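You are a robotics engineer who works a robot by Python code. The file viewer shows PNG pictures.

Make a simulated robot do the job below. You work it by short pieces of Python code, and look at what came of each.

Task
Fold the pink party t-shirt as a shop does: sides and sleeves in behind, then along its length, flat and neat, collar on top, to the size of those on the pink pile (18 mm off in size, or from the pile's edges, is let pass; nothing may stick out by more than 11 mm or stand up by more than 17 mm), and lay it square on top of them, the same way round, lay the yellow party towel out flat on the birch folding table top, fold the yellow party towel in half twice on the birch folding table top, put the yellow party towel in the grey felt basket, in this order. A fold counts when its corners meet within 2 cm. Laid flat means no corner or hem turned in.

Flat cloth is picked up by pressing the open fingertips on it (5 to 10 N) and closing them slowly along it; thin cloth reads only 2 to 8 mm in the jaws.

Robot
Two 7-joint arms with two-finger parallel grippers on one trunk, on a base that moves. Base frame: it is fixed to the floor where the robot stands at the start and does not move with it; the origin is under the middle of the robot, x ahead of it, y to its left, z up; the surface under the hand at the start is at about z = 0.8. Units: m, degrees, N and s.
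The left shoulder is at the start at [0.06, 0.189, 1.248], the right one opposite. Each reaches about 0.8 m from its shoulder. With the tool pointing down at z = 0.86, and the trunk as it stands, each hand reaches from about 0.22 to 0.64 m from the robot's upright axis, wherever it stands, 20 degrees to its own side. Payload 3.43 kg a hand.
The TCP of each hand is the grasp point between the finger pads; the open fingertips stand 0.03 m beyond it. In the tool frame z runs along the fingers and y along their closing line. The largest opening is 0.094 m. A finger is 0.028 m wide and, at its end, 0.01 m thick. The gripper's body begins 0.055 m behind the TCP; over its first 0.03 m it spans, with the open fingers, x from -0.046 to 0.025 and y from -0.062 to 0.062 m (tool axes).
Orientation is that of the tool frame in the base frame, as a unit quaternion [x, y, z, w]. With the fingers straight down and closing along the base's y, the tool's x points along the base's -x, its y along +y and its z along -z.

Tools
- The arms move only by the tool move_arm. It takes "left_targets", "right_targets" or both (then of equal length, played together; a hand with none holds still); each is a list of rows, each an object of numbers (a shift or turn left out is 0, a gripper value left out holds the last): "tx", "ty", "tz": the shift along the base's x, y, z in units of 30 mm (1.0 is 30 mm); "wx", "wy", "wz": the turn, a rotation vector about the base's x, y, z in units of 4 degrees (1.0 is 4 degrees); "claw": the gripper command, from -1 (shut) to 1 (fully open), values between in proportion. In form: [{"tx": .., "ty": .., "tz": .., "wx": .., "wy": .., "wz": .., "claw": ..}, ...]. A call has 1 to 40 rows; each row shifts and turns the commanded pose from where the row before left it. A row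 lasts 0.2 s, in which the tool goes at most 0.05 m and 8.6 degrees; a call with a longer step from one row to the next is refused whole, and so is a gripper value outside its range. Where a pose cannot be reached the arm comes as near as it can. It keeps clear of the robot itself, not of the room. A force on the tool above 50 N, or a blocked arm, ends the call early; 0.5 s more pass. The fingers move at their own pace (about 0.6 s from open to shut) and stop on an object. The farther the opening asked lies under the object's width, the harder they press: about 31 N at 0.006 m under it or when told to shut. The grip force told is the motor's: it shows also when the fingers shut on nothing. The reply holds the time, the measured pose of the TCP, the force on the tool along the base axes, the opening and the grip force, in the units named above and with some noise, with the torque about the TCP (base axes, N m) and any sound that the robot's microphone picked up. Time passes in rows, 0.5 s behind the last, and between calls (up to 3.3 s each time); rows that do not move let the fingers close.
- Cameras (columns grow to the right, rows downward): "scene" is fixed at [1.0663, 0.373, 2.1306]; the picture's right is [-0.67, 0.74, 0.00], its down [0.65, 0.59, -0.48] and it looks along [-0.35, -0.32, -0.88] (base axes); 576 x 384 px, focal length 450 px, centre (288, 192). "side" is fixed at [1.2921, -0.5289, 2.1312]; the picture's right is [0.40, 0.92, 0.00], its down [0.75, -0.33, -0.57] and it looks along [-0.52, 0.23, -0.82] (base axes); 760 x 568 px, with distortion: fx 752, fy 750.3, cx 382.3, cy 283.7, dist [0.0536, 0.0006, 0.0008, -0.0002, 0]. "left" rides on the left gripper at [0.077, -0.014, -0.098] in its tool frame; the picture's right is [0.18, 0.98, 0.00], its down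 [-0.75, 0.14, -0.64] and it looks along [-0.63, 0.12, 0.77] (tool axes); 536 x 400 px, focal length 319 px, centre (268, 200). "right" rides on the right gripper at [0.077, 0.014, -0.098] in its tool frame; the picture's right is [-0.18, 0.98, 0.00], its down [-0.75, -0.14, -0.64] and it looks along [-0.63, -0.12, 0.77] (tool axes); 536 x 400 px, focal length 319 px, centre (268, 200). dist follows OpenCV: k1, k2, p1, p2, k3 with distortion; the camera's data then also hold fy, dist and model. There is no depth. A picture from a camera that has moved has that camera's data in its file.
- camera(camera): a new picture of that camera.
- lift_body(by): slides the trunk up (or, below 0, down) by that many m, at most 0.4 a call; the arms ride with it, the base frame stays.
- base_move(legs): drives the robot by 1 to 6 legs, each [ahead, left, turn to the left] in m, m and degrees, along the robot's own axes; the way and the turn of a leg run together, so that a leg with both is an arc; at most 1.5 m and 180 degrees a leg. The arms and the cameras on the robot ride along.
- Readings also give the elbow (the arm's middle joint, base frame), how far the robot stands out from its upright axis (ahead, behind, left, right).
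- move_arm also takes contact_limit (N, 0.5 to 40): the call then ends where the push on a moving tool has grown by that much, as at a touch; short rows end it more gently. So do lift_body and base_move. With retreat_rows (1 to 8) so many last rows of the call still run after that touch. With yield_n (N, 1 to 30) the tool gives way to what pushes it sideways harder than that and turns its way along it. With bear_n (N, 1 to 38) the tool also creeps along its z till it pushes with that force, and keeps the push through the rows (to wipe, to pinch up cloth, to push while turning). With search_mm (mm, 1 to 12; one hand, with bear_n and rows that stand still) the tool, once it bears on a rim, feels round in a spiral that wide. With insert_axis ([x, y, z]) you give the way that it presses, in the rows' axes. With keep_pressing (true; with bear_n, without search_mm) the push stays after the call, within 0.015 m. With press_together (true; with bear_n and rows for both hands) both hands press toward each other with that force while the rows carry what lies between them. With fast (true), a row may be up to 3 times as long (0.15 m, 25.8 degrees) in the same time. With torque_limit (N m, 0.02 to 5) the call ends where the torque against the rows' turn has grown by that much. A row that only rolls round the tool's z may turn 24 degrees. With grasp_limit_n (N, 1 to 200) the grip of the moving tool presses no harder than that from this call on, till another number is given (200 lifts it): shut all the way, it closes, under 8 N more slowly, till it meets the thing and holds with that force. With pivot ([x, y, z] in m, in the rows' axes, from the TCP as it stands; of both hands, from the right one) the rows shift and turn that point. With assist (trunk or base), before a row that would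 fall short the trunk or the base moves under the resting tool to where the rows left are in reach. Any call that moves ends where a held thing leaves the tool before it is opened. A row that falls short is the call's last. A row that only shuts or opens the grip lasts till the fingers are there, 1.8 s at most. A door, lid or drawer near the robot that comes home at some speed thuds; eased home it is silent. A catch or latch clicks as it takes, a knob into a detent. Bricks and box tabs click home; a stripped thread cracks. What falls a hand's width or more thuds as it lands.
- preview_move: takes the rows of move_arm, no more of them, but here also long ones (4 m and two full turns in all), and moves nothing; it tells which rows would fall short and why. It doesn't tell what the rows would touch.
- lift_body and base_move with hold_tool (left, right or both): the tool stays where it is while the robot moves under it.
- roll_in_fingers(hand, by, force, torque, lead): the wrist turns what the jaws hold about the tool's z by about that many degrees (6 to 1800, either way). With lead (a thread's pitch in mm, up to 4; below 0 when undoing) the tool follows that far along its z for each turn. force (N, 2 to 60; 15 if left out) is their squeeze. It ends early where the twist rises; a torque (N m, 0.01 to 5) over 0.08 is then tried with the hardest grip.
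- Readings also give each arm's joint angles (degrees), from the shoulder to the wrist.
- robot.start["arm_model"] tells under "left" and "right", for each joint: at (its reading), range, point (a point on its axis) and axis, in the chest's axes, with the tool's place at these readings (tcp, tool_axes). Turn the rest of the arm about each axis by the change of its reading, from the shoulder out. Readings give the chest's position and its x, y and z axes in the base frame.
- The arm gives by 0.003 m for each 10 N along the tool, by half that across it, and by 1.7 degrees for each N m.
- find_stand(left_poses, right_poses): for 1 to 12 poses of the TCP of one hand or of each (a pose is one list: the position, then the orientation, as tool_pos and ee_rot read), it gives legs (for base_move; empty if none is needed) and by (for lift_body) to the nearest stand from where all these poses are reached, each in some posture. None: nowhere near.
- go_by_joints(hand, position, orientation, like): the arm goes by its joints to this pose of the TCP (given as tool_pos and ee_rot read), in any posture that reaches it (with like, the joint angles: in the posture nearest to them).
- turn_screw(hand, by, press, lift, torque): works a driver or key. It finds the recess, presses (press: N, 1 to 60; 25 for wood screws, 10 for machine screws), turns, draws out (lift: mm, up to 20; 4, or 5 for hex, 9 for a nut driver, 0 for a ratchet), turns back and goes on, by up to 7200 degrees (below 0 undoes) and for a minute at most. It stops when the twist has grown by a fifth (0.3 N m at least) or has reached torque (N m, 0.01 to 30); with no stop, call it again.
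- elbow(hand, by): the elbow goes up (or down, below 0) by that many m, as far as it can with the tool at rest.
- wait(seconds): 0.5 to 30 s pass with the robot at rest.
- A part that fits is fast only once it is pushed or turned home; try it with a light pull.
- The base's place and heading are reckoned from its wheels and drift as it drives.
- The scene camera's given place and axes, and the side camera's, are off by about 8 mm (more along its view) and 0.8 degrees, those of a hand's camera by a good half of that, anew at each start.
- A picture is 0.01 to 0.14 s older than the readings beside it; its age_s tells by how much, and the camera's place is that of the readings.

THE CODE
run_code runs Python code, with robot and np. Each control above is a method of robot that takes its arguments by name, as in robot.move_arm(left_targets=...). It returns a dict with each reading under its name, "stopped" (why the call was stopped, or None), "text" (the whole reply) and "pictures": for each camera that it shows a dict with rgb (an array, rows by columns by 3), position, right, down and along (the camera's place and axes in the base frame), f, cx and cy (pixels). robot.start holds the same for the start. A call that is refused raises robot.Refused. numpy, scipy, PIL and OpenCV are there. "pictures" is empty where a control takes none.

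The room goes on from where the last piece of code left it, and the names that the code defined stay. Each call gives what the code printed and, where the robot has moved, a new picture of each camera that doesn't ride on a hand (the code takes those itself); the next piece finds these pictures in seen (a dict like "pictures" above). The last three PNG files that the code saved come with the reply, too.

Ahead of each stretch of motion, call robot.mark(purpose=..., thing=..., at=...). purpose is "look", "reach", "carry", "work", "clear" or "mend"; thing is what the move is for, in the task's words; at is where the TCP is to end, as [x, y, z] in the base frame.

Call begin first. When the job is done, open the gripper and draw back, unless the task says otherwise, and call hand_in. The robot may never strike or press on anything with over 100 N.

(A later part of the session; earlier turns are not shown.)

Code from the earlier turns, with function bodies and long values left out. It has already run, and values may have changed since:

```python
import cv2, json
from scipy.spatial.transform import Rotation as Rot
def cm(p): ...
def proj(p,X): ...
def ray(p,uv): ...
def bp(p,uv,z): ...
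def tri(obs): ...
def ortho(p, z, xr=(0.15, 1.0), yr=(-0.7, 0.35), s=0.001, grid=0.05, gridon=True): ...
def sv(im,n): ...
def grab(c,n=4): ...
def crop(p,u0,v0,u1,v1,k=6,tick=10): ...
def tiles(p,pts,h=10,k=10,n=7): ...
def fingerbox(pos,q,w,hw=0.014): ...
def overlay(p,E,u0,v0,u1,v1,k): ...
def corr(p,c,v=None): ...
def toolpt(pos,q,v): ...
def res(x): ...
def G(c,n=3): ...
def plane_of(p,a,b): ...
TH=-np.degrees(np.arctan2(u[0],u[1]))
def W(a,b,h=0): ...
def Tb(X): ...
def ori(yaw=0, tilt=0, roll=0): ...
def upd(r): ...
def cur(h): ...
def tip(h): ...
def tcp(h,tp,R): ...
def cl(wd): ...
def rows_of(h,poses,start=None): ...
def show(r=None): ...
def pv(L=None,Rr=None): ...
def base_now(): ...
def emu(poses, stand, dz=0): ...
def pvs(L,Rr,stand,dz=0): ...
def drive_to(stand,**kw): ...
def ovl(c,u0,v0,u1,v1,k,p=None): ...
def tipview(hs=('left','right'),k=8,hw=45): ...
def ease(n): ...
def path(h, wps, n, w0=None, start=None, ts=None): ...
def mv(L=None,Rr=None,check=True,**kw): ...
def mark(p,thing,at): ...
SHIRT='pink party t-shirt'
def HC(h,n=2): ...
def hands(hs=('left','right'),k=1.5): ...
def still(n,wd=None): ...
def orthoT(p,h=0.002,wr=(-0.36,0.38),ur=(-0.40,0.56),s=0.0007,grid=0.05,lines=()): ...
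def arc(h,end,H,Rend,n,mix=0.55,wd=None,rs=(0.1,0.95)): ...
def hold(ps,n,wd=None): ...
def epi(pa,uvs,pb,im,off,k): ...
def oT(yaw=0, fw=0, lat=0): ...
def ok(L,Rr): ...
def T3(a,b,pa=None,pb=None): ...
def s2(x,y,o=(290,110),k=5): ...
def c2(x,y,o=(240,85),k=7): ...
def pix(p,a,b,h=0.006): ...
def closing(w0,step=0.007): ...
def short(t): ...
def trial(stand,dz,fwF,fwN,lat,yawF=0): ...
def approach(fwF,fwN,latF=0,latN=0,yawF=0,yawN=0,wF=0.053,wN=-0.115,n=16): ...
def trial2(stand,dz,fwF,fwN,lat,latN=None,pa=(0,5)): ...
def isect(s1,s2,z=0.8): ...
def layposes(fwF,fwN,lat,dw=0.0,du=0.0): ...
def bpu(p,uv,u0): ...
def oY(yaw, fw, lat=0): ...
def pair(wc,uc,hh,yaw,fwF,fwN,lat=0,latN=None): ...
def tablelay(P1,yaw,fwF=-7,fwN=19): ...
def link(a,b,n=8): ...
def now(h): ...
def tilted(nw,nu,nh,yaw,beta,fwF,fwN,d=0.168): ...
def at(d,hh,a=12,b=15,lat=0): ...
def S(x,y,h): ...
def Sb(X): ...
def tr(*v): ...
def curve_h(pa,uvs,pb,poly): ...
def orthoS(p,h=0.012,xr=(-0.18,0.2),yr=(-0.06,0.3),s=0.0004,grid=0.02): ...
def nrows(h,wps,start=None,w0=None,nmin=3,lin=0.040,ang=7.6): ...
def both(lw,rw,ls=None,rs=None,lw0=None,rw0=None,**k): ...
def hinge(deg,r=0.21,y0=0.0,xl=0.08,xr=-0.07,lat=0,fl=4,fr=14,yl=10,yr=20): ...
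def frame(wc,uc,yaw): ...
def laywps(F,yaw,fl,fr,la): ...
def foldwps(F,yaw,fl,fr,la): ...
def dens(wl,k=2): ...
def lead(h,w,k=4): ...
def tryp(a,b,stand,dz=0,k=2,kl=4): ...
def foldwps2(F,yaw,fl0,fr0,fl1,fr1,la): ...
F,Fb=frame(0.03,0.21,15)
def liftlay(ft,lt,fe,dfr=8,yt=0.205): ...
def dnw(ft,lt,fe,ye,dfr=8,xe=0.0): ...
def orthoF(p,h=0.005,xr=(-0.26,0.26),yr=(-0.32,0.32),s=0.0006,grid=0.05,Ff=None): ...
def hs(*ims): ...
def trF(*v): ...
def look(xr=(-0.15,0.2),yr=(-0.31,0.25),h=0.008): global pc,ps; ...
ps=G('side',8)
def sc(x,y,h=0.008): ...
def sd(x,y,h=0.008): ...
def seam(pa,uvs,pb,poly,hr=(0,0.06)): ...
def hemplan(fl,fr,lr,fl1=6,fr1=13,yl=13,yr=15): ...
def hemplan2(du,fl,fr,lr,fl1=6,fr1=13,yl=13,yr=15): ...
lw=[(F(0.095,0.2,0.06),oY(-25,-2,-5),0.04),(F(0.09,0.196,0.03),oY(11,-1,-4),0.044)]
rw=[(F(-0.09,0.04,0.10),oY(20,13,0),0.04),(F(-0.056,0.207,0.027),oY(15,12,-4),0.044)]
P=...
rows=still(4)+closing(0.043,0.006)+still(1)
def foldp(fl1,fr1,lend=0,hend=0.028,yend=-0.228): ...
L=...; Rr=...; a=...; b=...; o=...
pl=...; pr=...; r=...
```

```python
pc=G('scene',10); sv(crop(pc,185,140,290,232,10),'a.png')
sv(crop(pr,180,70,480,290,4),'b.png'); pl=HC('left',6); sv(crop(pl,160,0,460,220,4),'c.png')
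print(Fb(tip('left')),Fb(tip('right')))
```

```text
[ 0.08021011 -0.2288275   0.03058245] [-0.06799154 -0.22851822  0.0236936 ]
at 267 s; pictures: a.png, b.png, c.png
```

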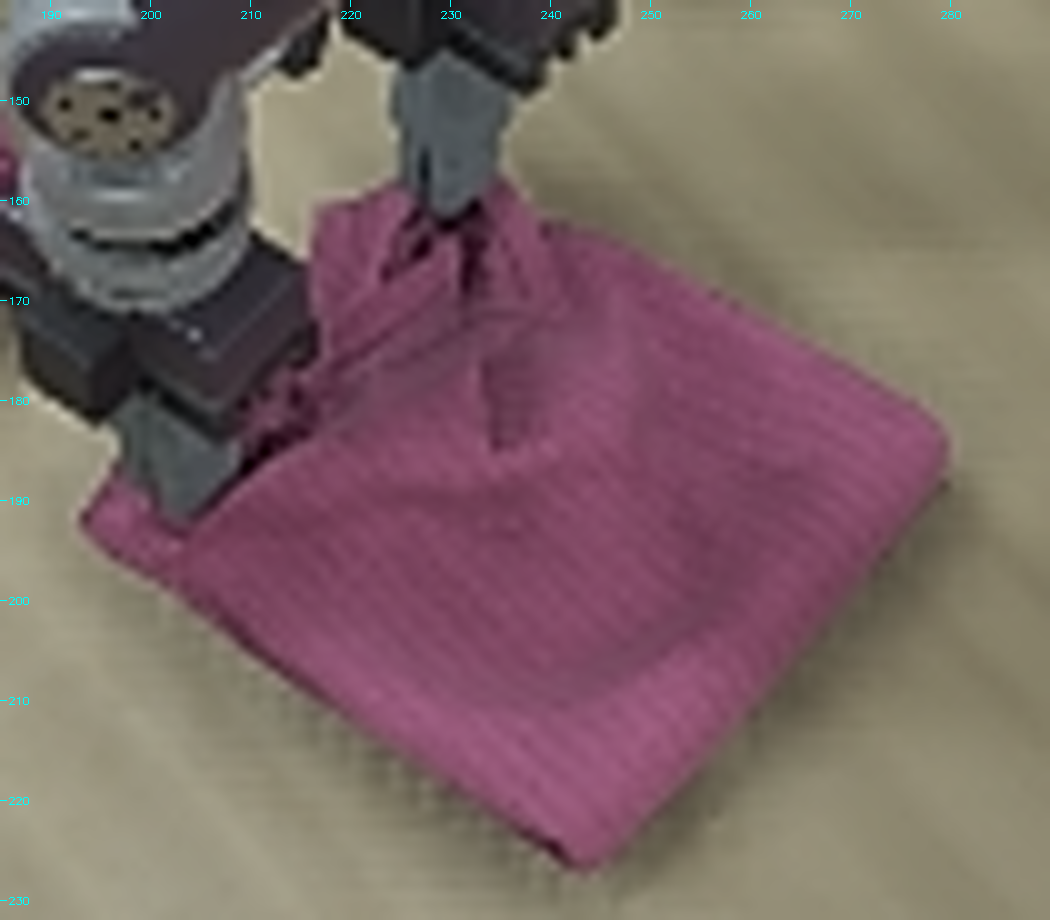

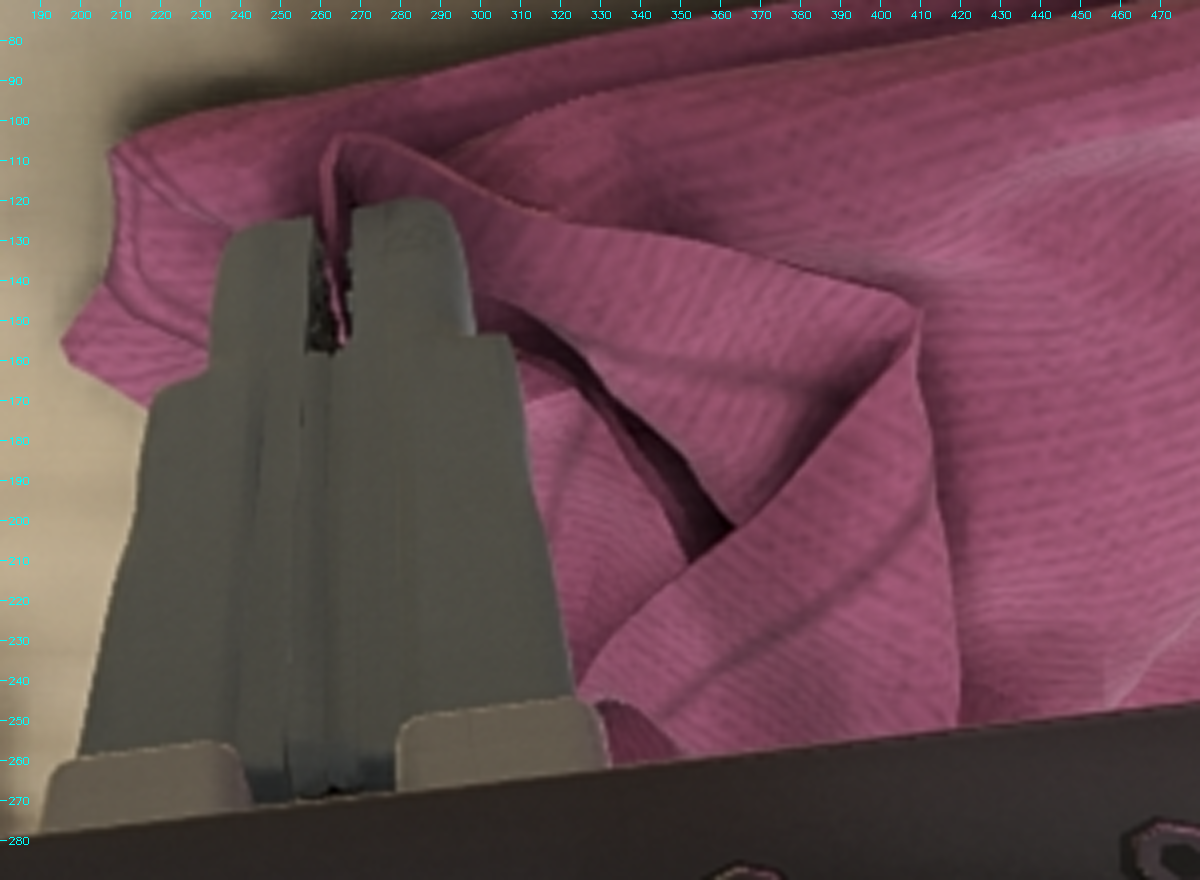

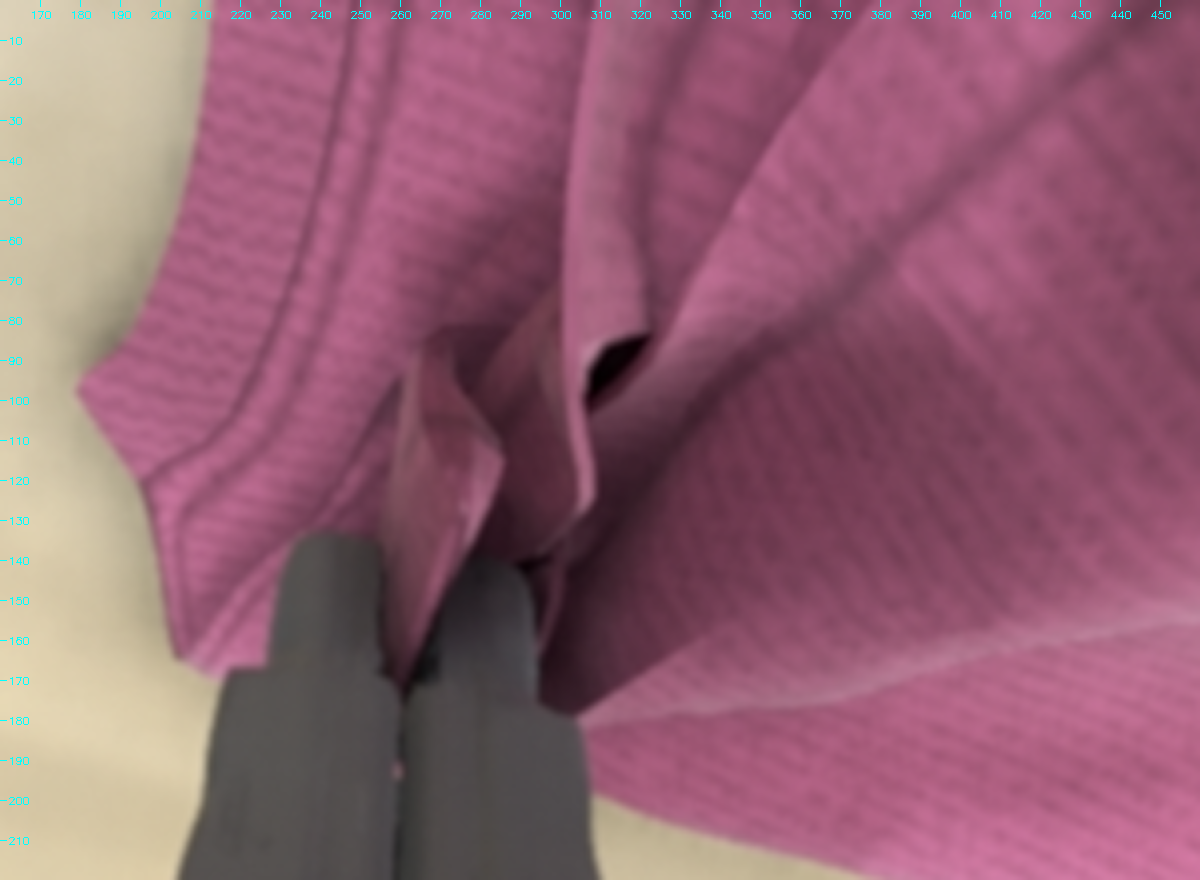

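```python
for fl,fr in [(7,15),(9,16),(11,17)]:
    L,Rr=both([(F(0.089,-0.234,0.024),oY(13,fl,0),0.0),(F(0.089,-0.238,0.016),oY(13,fl,0),0.0)],[(F(-0.073,-0.234,0.018),oY(15,fr,3),0.0),(F(-0.073,-0.238,0.009),oY(15,fr,6),0.0)],lw0=0.0,rw0=0.0,nmin=5)
    o=ok(L,Rr); print(fl,short(o[1])[:250])
    if o[0]: break
if o[0]:
    mark('work',SHIRT,L[-1][0]); r=mv(L,Rr); look(yr=(-0.31,0.05),h=0.012)
    pl=HC('left',3); pr=HC('right',2)
    sv(np.vstack([cv2.resize(pl['rgb'],None,fx=1.6,fy=1.6,interpolation=cv2.INTER_CUBIC),cv2.resize(pr['rgb'],None,fx=1.6,fy=1.6,interpolation=cv2.INTER_CUBIC)]),'c.png')
```

```text
7 every row is in reach
left tip [0.1757 0.0045 0.0167] F [-0.1, 0.1, 2.6] w 0.0053 gf 5.8 J [-32.9, 107.8, -6.2, 18.3, -6.2, 55.5, 49.3]
right tip [ 0.0207 -0.0388  0.0091] F [0.9, -0.2, 0.9] w 0.0031 gf 6.7 J [-0.4, 34.4, 81.3, 58.5, -52.4, -12.1, 38.0]
t 268.9 base [0.184, -0.1793, -6.5] chest [0.1851, -0.1785, 1.2723]
at 269 s; pictures: scene, side, a.png, b.png, c.png
```

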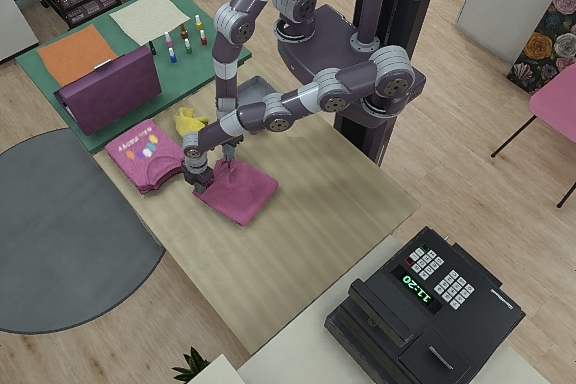

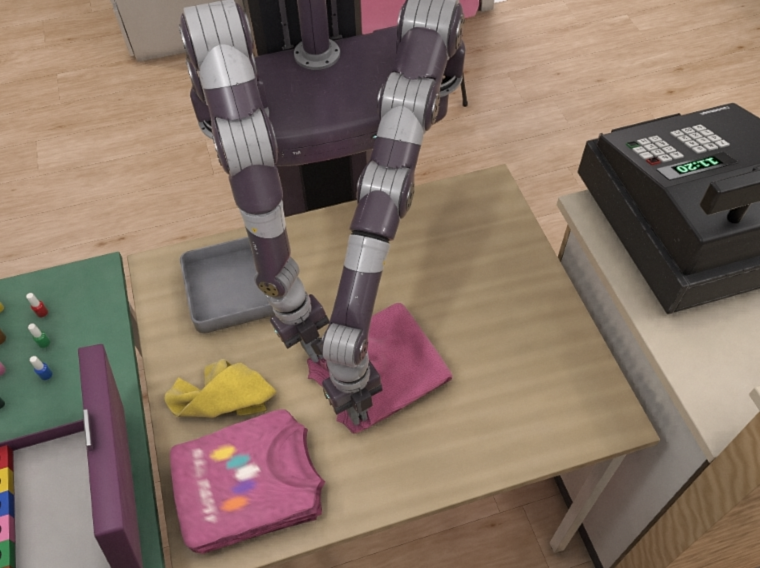

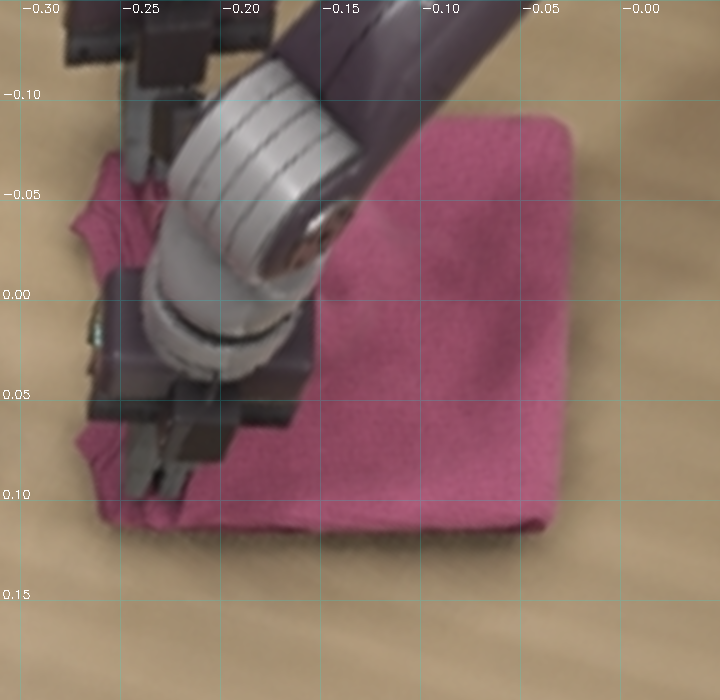

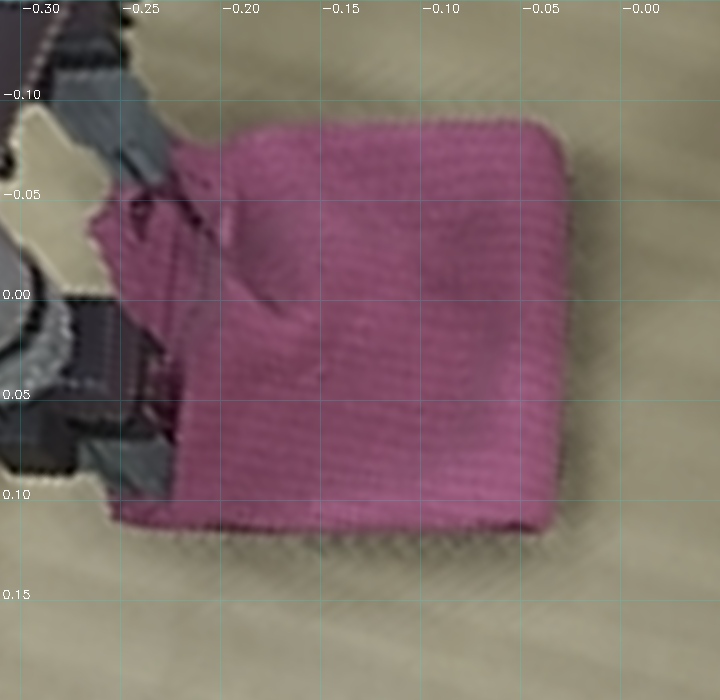

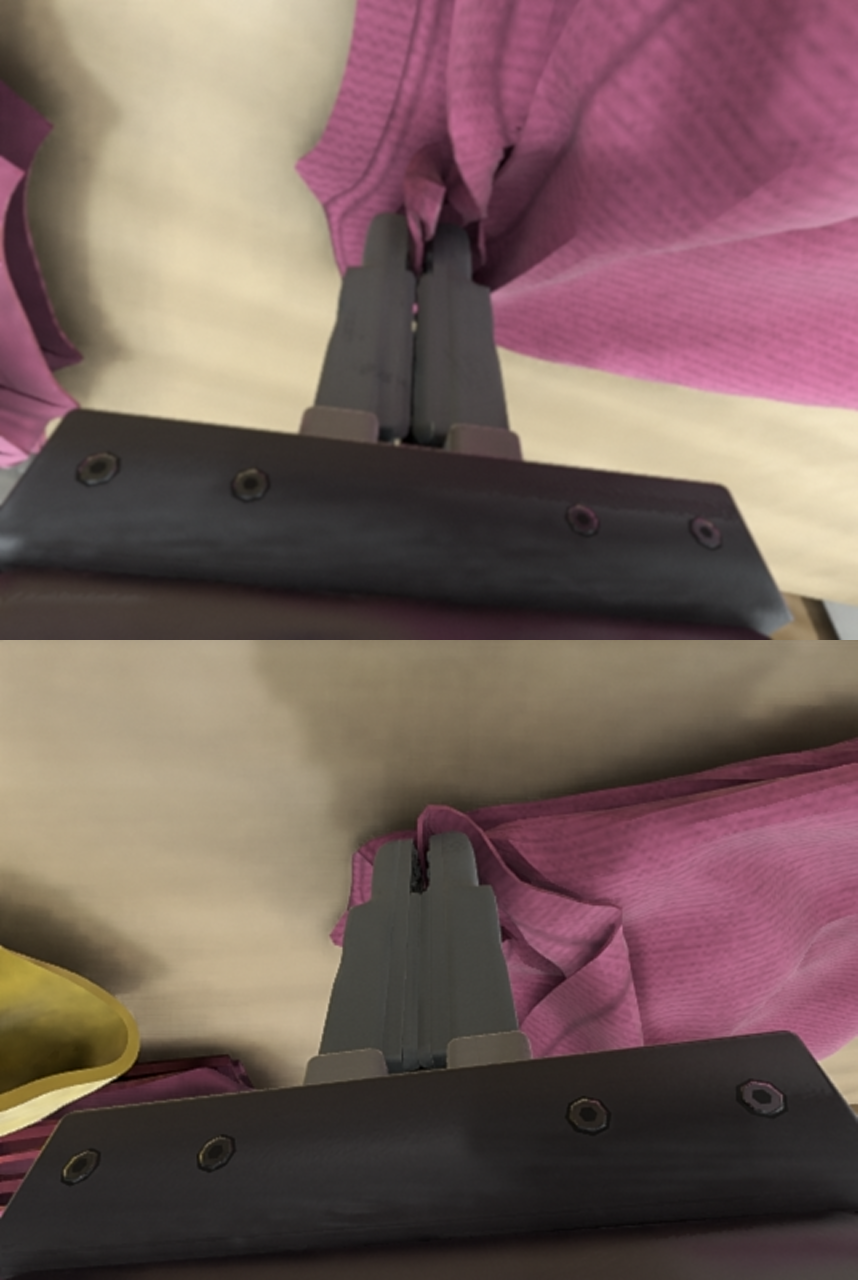

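```python
l0=Fb(tip('left')); r0=Fb(tip('right')); RL=cur('left')[1]; RR=cur('right')[1]; print(l0,r0)
L1=[(F(l0[0],l0[1]-0.002,0.02),RL,0.012),(F(l0[0],l0[1]-0.006,0.021),RL,0.022),(F(l0[0],l0[1]-0.008,0.028),RL,0.026),(F(l0[0],l0[1]-0.012,0.05),RL,0.03),(F(l0[0],l0[1]-0.018,0.068),RL,0.036),(F(l0[0]-0.003,l0[1]-0.022,0.075),RL,0.04)]
R1=[(F(r0[0],r0[1]-0.002,0.012),RR,0.012),(F(r0[0],r0[1]-0.006,0.013),RR,0.022),(F(r0[0],r0[1]-0.008,0.02),RR,0.026),(F(r0[0],r0[1]-0.012,0.045),RR,0.03),(F(r0[0],r0[1]-0.018,0.063),RR,0.036),(F(r0[0],r0[1]-0.022,0.07),RR,0.04)]
o=ok(L1,R1); print(short(o[1]))
if o[0]:
    mark('clear',SHIRT,L1[-1][0]); r=mv(L1,R1); look(yr=(-0.31,0.05),h=0.012)
    pl=HC('left',3); pr=HC('right',2)
    sv(np.vstack([cv2.resize(pl['rgb'],None,fx=1.6,fy=1.6,interpolation=cv2.INTER_CUBIC),cv2.resize(pr['rgb'],None,fx=1.6,fy=1.6,interpolation=cv2.INTER_CUBIC)]),'c.png')
```

```text
[ 0.08759594 -0.23621571  0.01671733] [-0.07338488 -0.23790231  0.00908395]
left hand would fall short: row 2 (row 2: joint 6 at its end (1 is at the shoulder); short by 0.006 m and 0.0 degrees; another posture of the arm reaches the last pose)
at 269 s; pictures: scene, side
```

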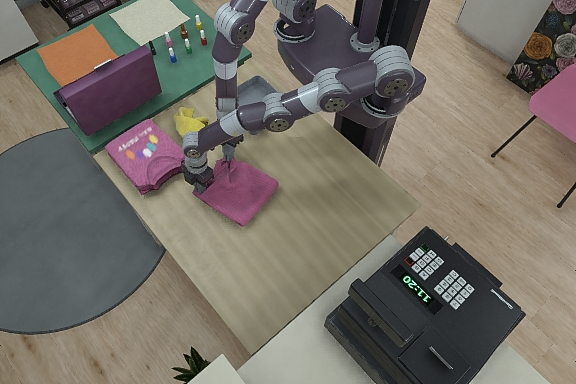

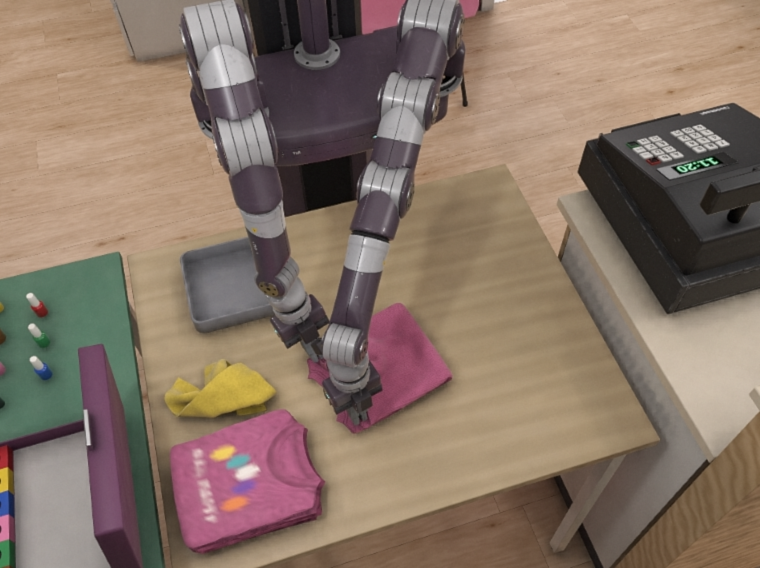

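```python
L1=[(F(l0[0],l0[1]-0.002,0.02),oY(13,8,-1),0.012),(F(l0[0],l0[1]-0.005,0.021),oY(13,9,-2),0.022),(F(l0[0],l0[1]-0.007,0.029),oY(13,9,-3),0.026),(F(l0[0],l0[1]-0.012,0.05),oY(13,9,-3),0.03),(F(l0[0],l0[1]-0.018,0.068),oY(13,9,-3),0.036),(F(l0[0]-0.003,l0[1]-0.022,0.075),oY(13,9,-3),0.04)]
o=ok(L1,R1); print(short(o[1]))
if o[0]:
    mark('clear',SHIRT,L1[-1][0]); r=mv(L1,R1); look(yr=(-0.31,0.05),h=0.012)
    pl=HC('left',3); pr=HC('right',2)
    sv(np.vstack([cv2.resize(pl['rgb'],None,fx=1.6,fy=1.6,interpolation=cv2.INTER_CUBIC),cv2.resize(pr['rgb'],None,fx=1.6,fy=1.6,interpolation=cv2.INTER_CUBIC)]),'c.png')
```

```text
every row is in reach
left tip [ 0.1791 -0.0189  0.0736] F [0.3, 0.1, 0.5] w 0.0403 gf 0.0 J [-34.4, 84.6, 7.1, 36.0, -6.5, 44.0, 52.0]
right tip [ 0.0268 -0.0608  0.07  ] F [0.8, -0.3, -0.2] w 0.04 gf 0.0 J [4.1, 24.5, 72.0, 77.1, -59.9, -12.3, 41.2]
t 270.6 base [0.184, -0.1793, -6.5] chest [0.1853, -0.1795, 1.271]
at 271 s; pictures: scene, side, a.png, b.png, c.png
```

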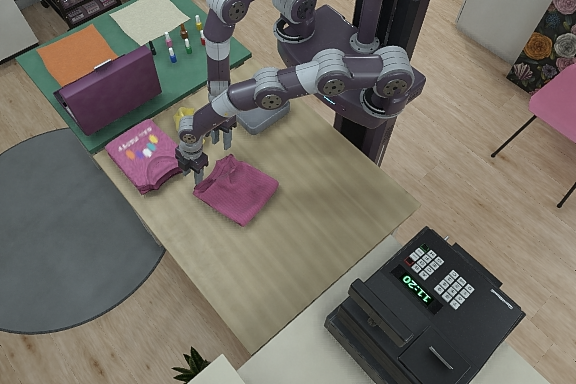

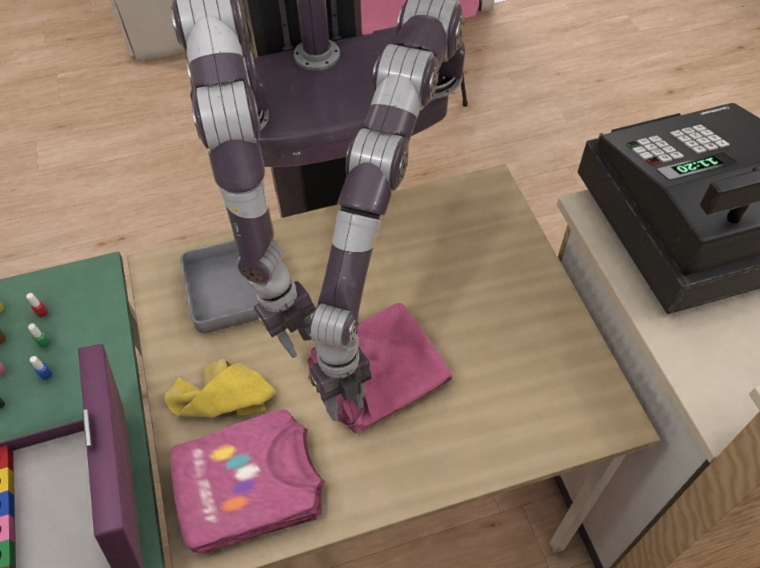

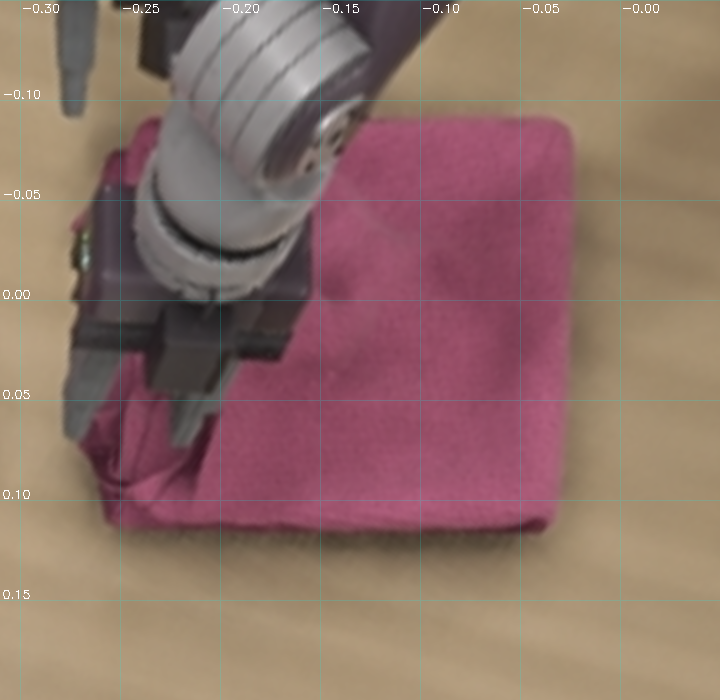

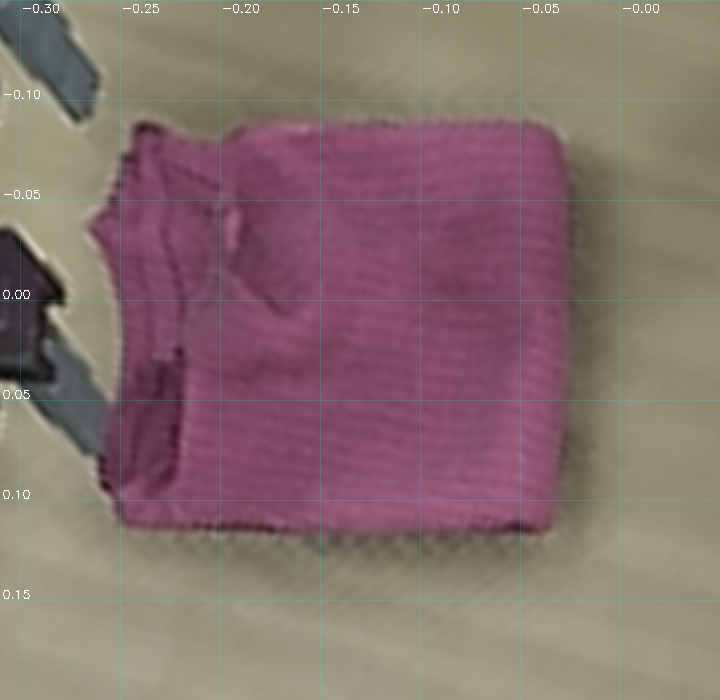

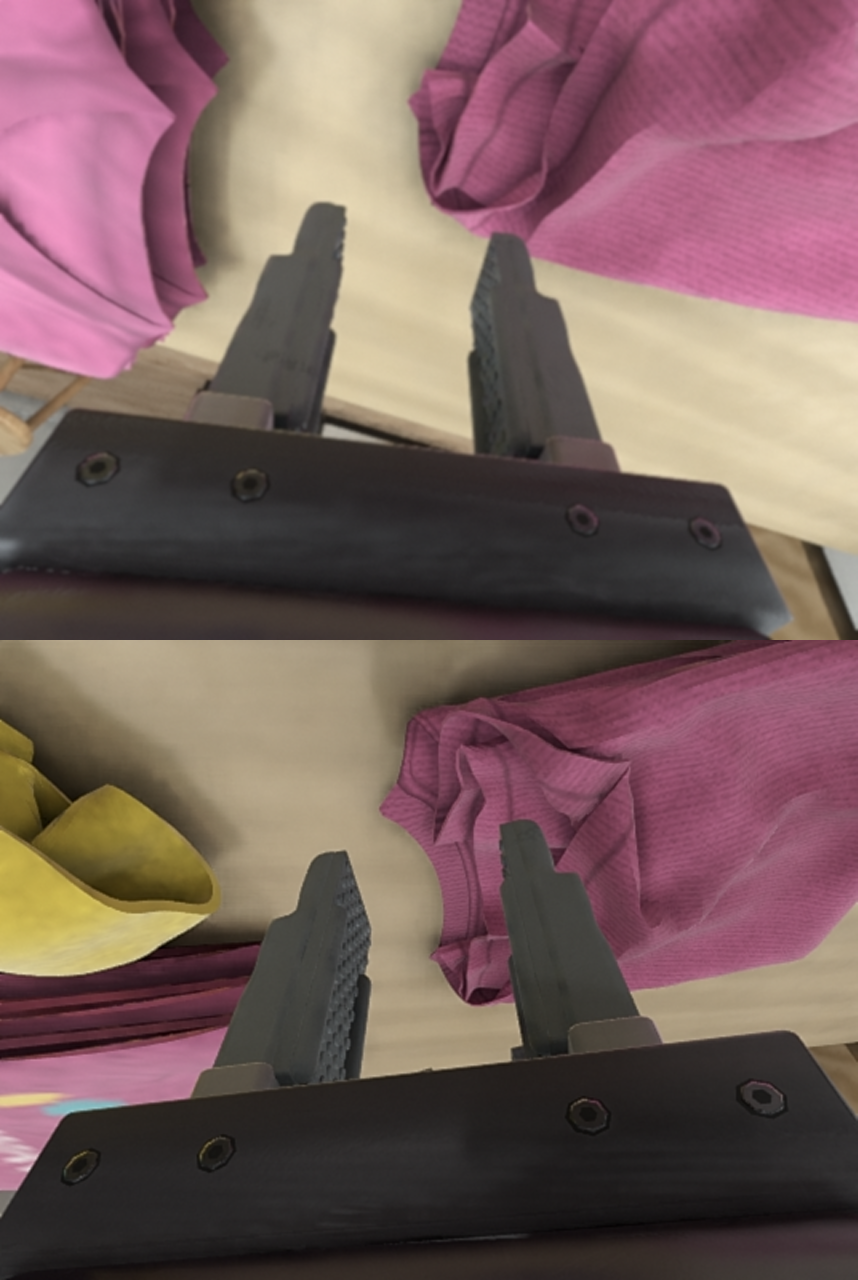

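```python
sv(crop(pr,225,20,440,240,5),'a.png'); pl=HC('left',8); sv(crop(pl,240,0,460,170,5),'b.png')
pc=G('scene',12); sv(crop(pc,188,148,258,208,14,tick=5),'c.png')
```

```text
at 271 s; pictures: a.png, b.png, c.png
```

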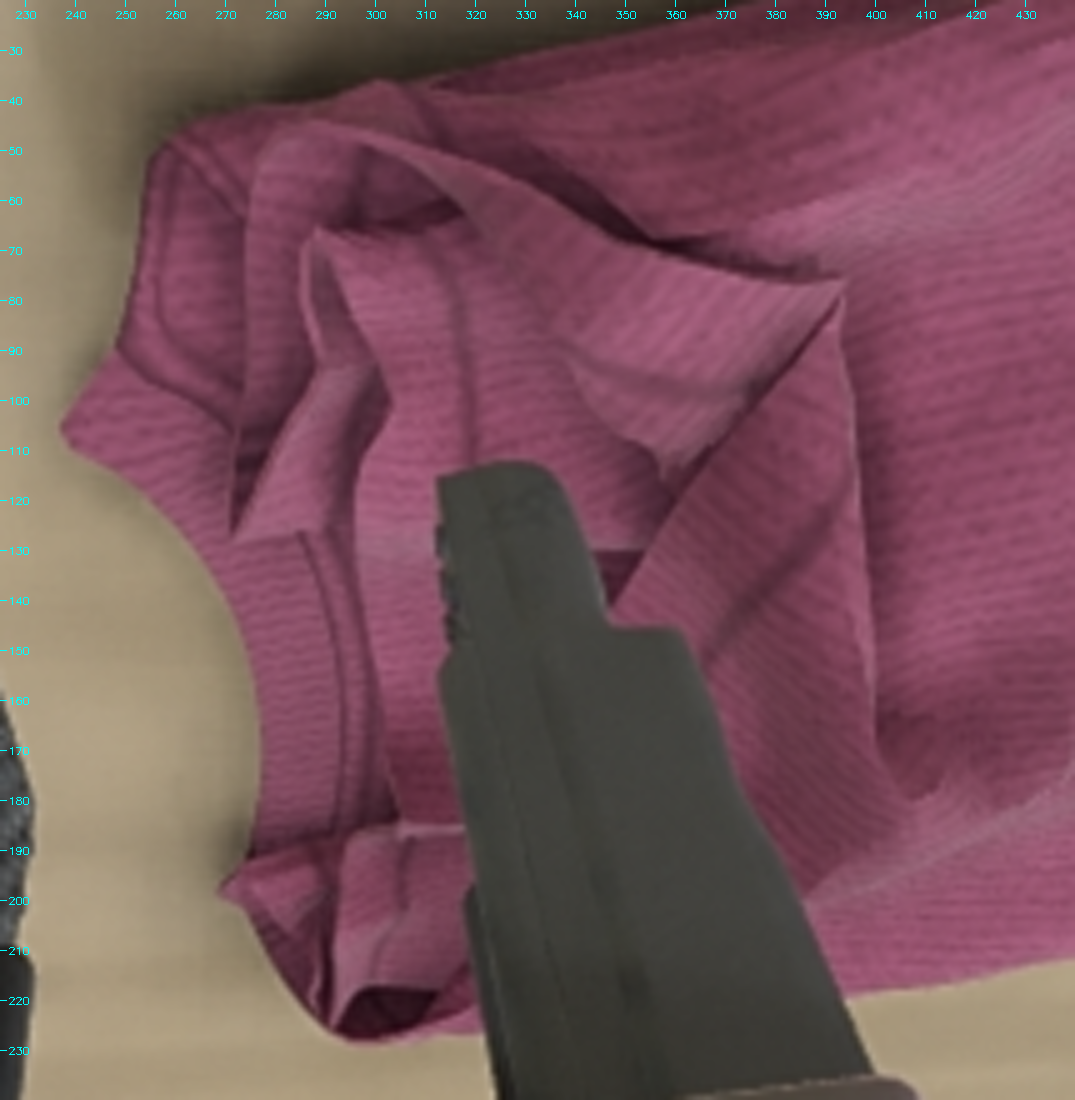

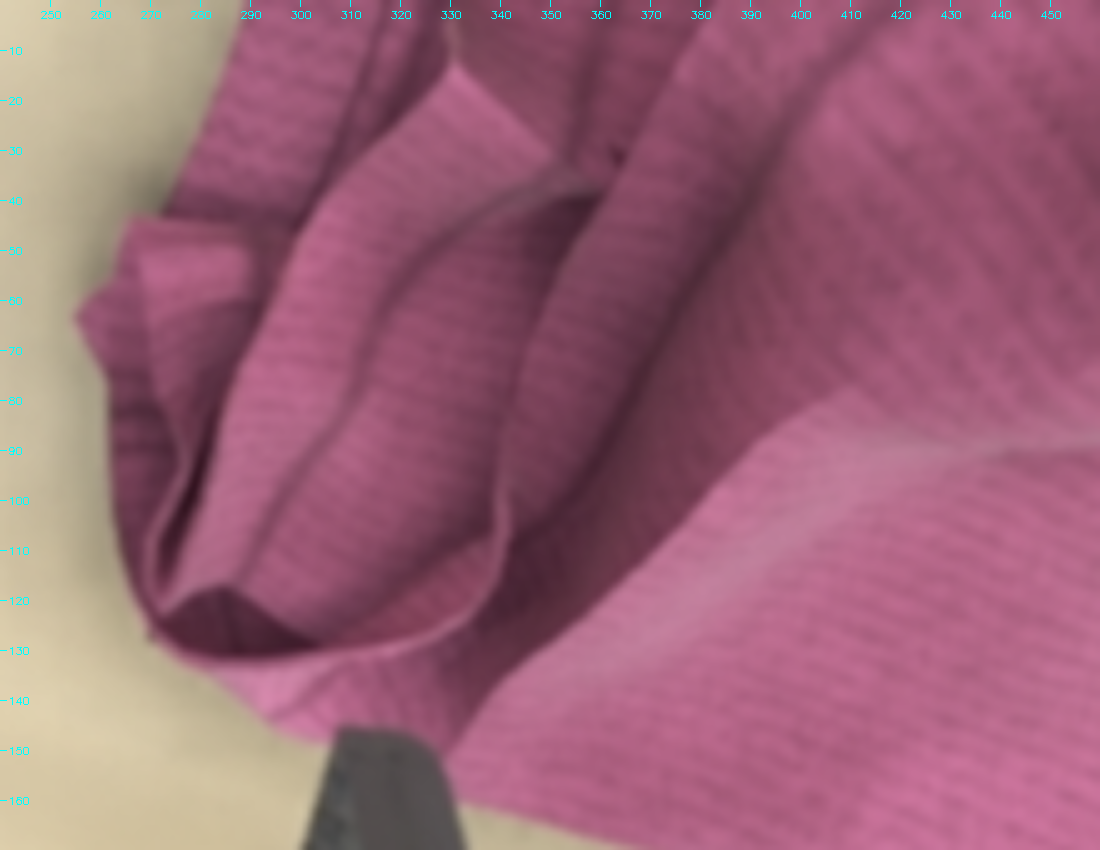

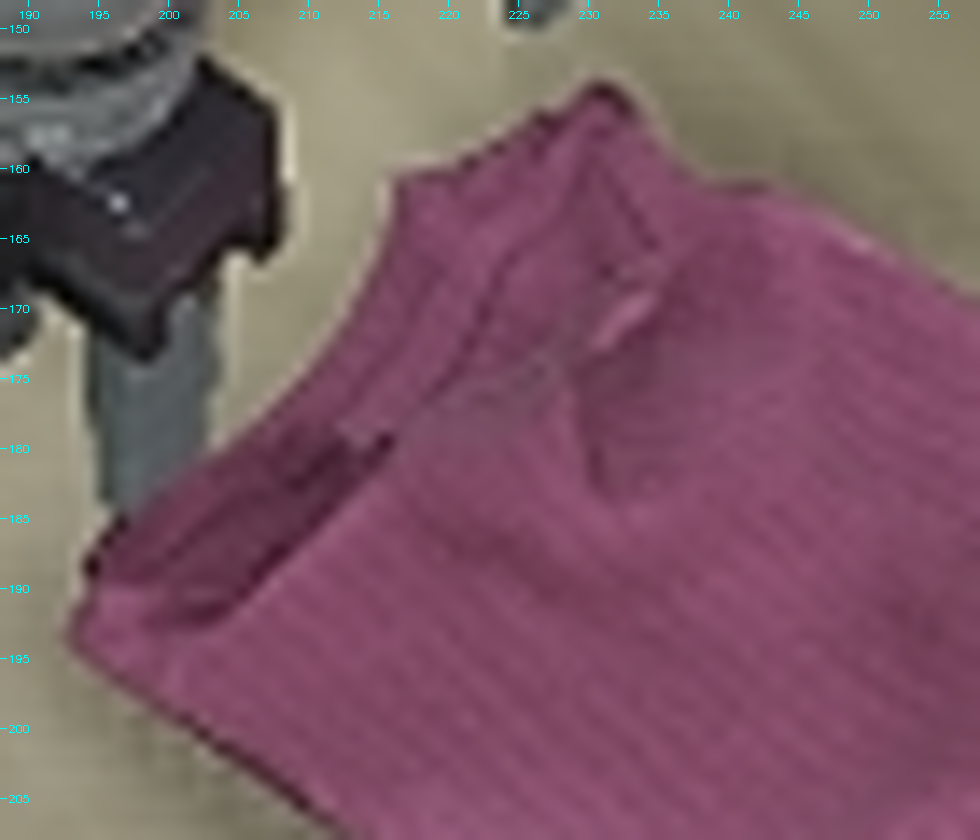

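```python
print('tent apex',trF((pr,(393,76)),(pc,(233.5,169))),'far mouth',trF((pl,(272,124)),(pr,(291,226))),'back hem pleat',trF((pl,(331,13)),(pr,(305,185))))
print('collar tips',trF((pr,(237.5,106)),(pc,(216,160.5))),trF((pl,(254.5,63)),(pr,(269,198))),'near sh',trF((pr,(257,48)),(ps,sd(-0.073,-0.256,0.012))))
PF,PFb=frame(0.237,-0.217,-2)
def placep(fl,fr,lat,sp=0.148,off=0.0):
    P=[(-0.10,0.30,1),(-0.112,0.275,1),(-0.075,0.255,1),(-0.01,0.195,1),(0.05,0.13,1),(0.082,0.09,1),(0.092,0.072,1)]
    return [(PF(off+sp/2,y,h+0.003),oY(-3,fl,lat),None) for y,h,s in P],[(PF(off-sp/2,y,h-0.002),oY(0,fr,lat),None) for y,h,s in P]
def pickp():
    P=[(-0.19,0.012,0),(-0.255,0.004,0),(-0.24,0.12,0.2),(-0.27,0.27,0.5)]
    return [(F(0.085,y,h+0.003),oY(13,3+10*s,3),None) for y,h,s in P],[(F(-0.063,y,h-0.002),oY(15,12+8*s,3),None) for y,h,s in P]
for stand,dz,fl,fr,lat in [((-0.35,-0.055,-20),0,16,22,-15),((-0.35,-0.055,-20),-0.06,16,22,-15),((-0.34,-0.055,-20),-0.04,16,22,-20),((-0.34,-0.06,-20),0,20,25,-20)]:
    a,b=pickp(); c,d=placep(fl,fr,lat); print(stand,dz,fl,lat,tryp(a+c,b+d,stand,dz,k=2,kl=3))
```

```text
tent apex [-0.047 -0.186  0.015] far mouth [ 0.108 -0.256  0.008] back hem pleat [ 0.034 -0.238  0.015]
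collar tips [-0.043 -0.275 -0.004] [ 0.078 -0.272 -0.011] near sh [-0.08  -0.254 -0.002]
(-0.35, -0.055, -20) 0 16 -15 (False, 'left hand: row 11, 12, 13 (row 11: joint 6 at its end; short by 0.023 m and 2.0 degrees)')
(-0.35, -0.055, -20) -0.06 16 -15 (False, 'left hand: row 11, 12, 13, 14, 15 (row 11: joint 6 at its end; short by 0.069 m and 5.0 degrees)')
(-0.34, -0.055, -20) -0.04 16 -20 (True, 'every row is in reach')
(-0.34, -0.06, -20) 0 20 -20 (True, 'every row is in reach')
at 271 s; pictures: scene, side
```

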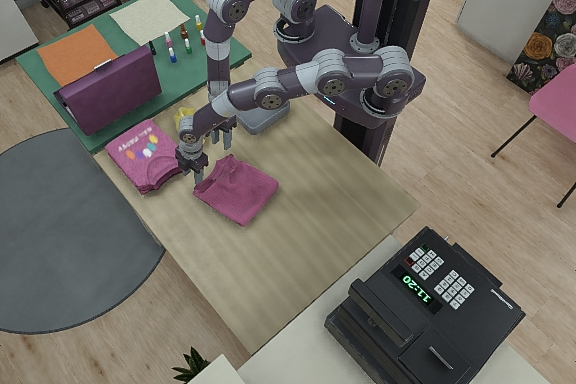

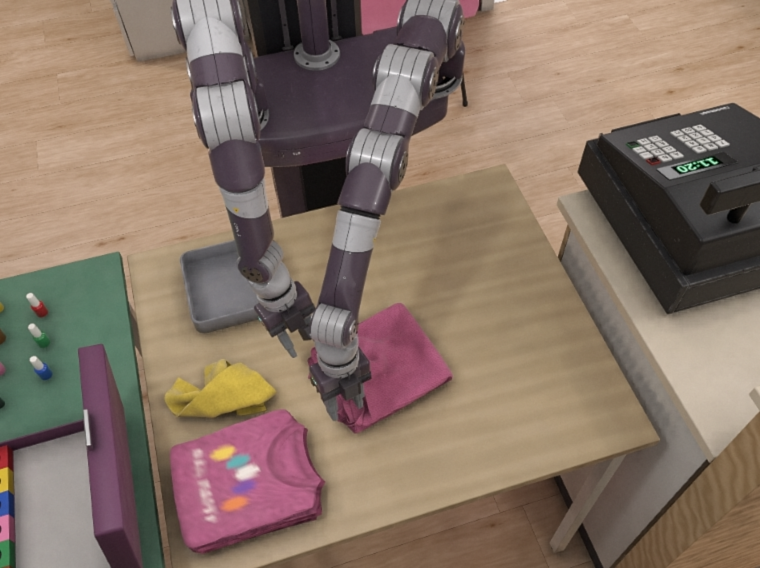

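```python
def drive2(stand,**kw):
    b,hd=base_now(); s=W(stand[0],stand[1]); s[2]=0; th=TH+stand[2]-hd
    d=Rot.from_euler('z',-hd-th/2,degrees=True).apply(s-b)*(1 if abs(th)<1 else np.radians(th/2)/np.sin(np.radians(th/2)))
    r=upd(robot.base_move(legs=[[float(d[0]),float(d[1]),float(th)]],**kw)); show(r)
    b,hd=base_now(); print('stand',np.round(Tb(b)[:2],3),round(hd-TH,1),r['stopped']); return r
mark('reach',SHIRT,tip('left')); r=drive2((-0.345,-0.06,-20),hold_tool='both')
print(Fb(tip('left')),Fb(tip('right')))
sv(tipview(),'c.png'); look(yr=(-0.31,0.05),h=0.012)
```

```text
left tip [ 0.1798 -0.013   0.0742] F [0.5, -0.2, 0.0] w 0.0403 gf 0.1 J [3.3, 48.8, 35.4, 81.4, -17.7, 5.3, 47.4]
right tip [ 0.0274 -0.0546  0.0705] F [1.1, -0.5, 0.1] w 0.04 gf 0.0 J [-46.1, 41.5, 51.2, 73.2, -52.4, -3.4, 63.9]
t 274.7 base [0.1893, -0.3432, -26.2] chest [0.1945, -0.3434, 1.2756]
stand [-0.349 -0.054] -19.7 None
[ 0.0869816  -0.25414306  0.0742119 ] [-0.07097904 -0.2548695   0.07048483]
at 275 s; pictures: scene, side, c.png, a.png, b.png
```

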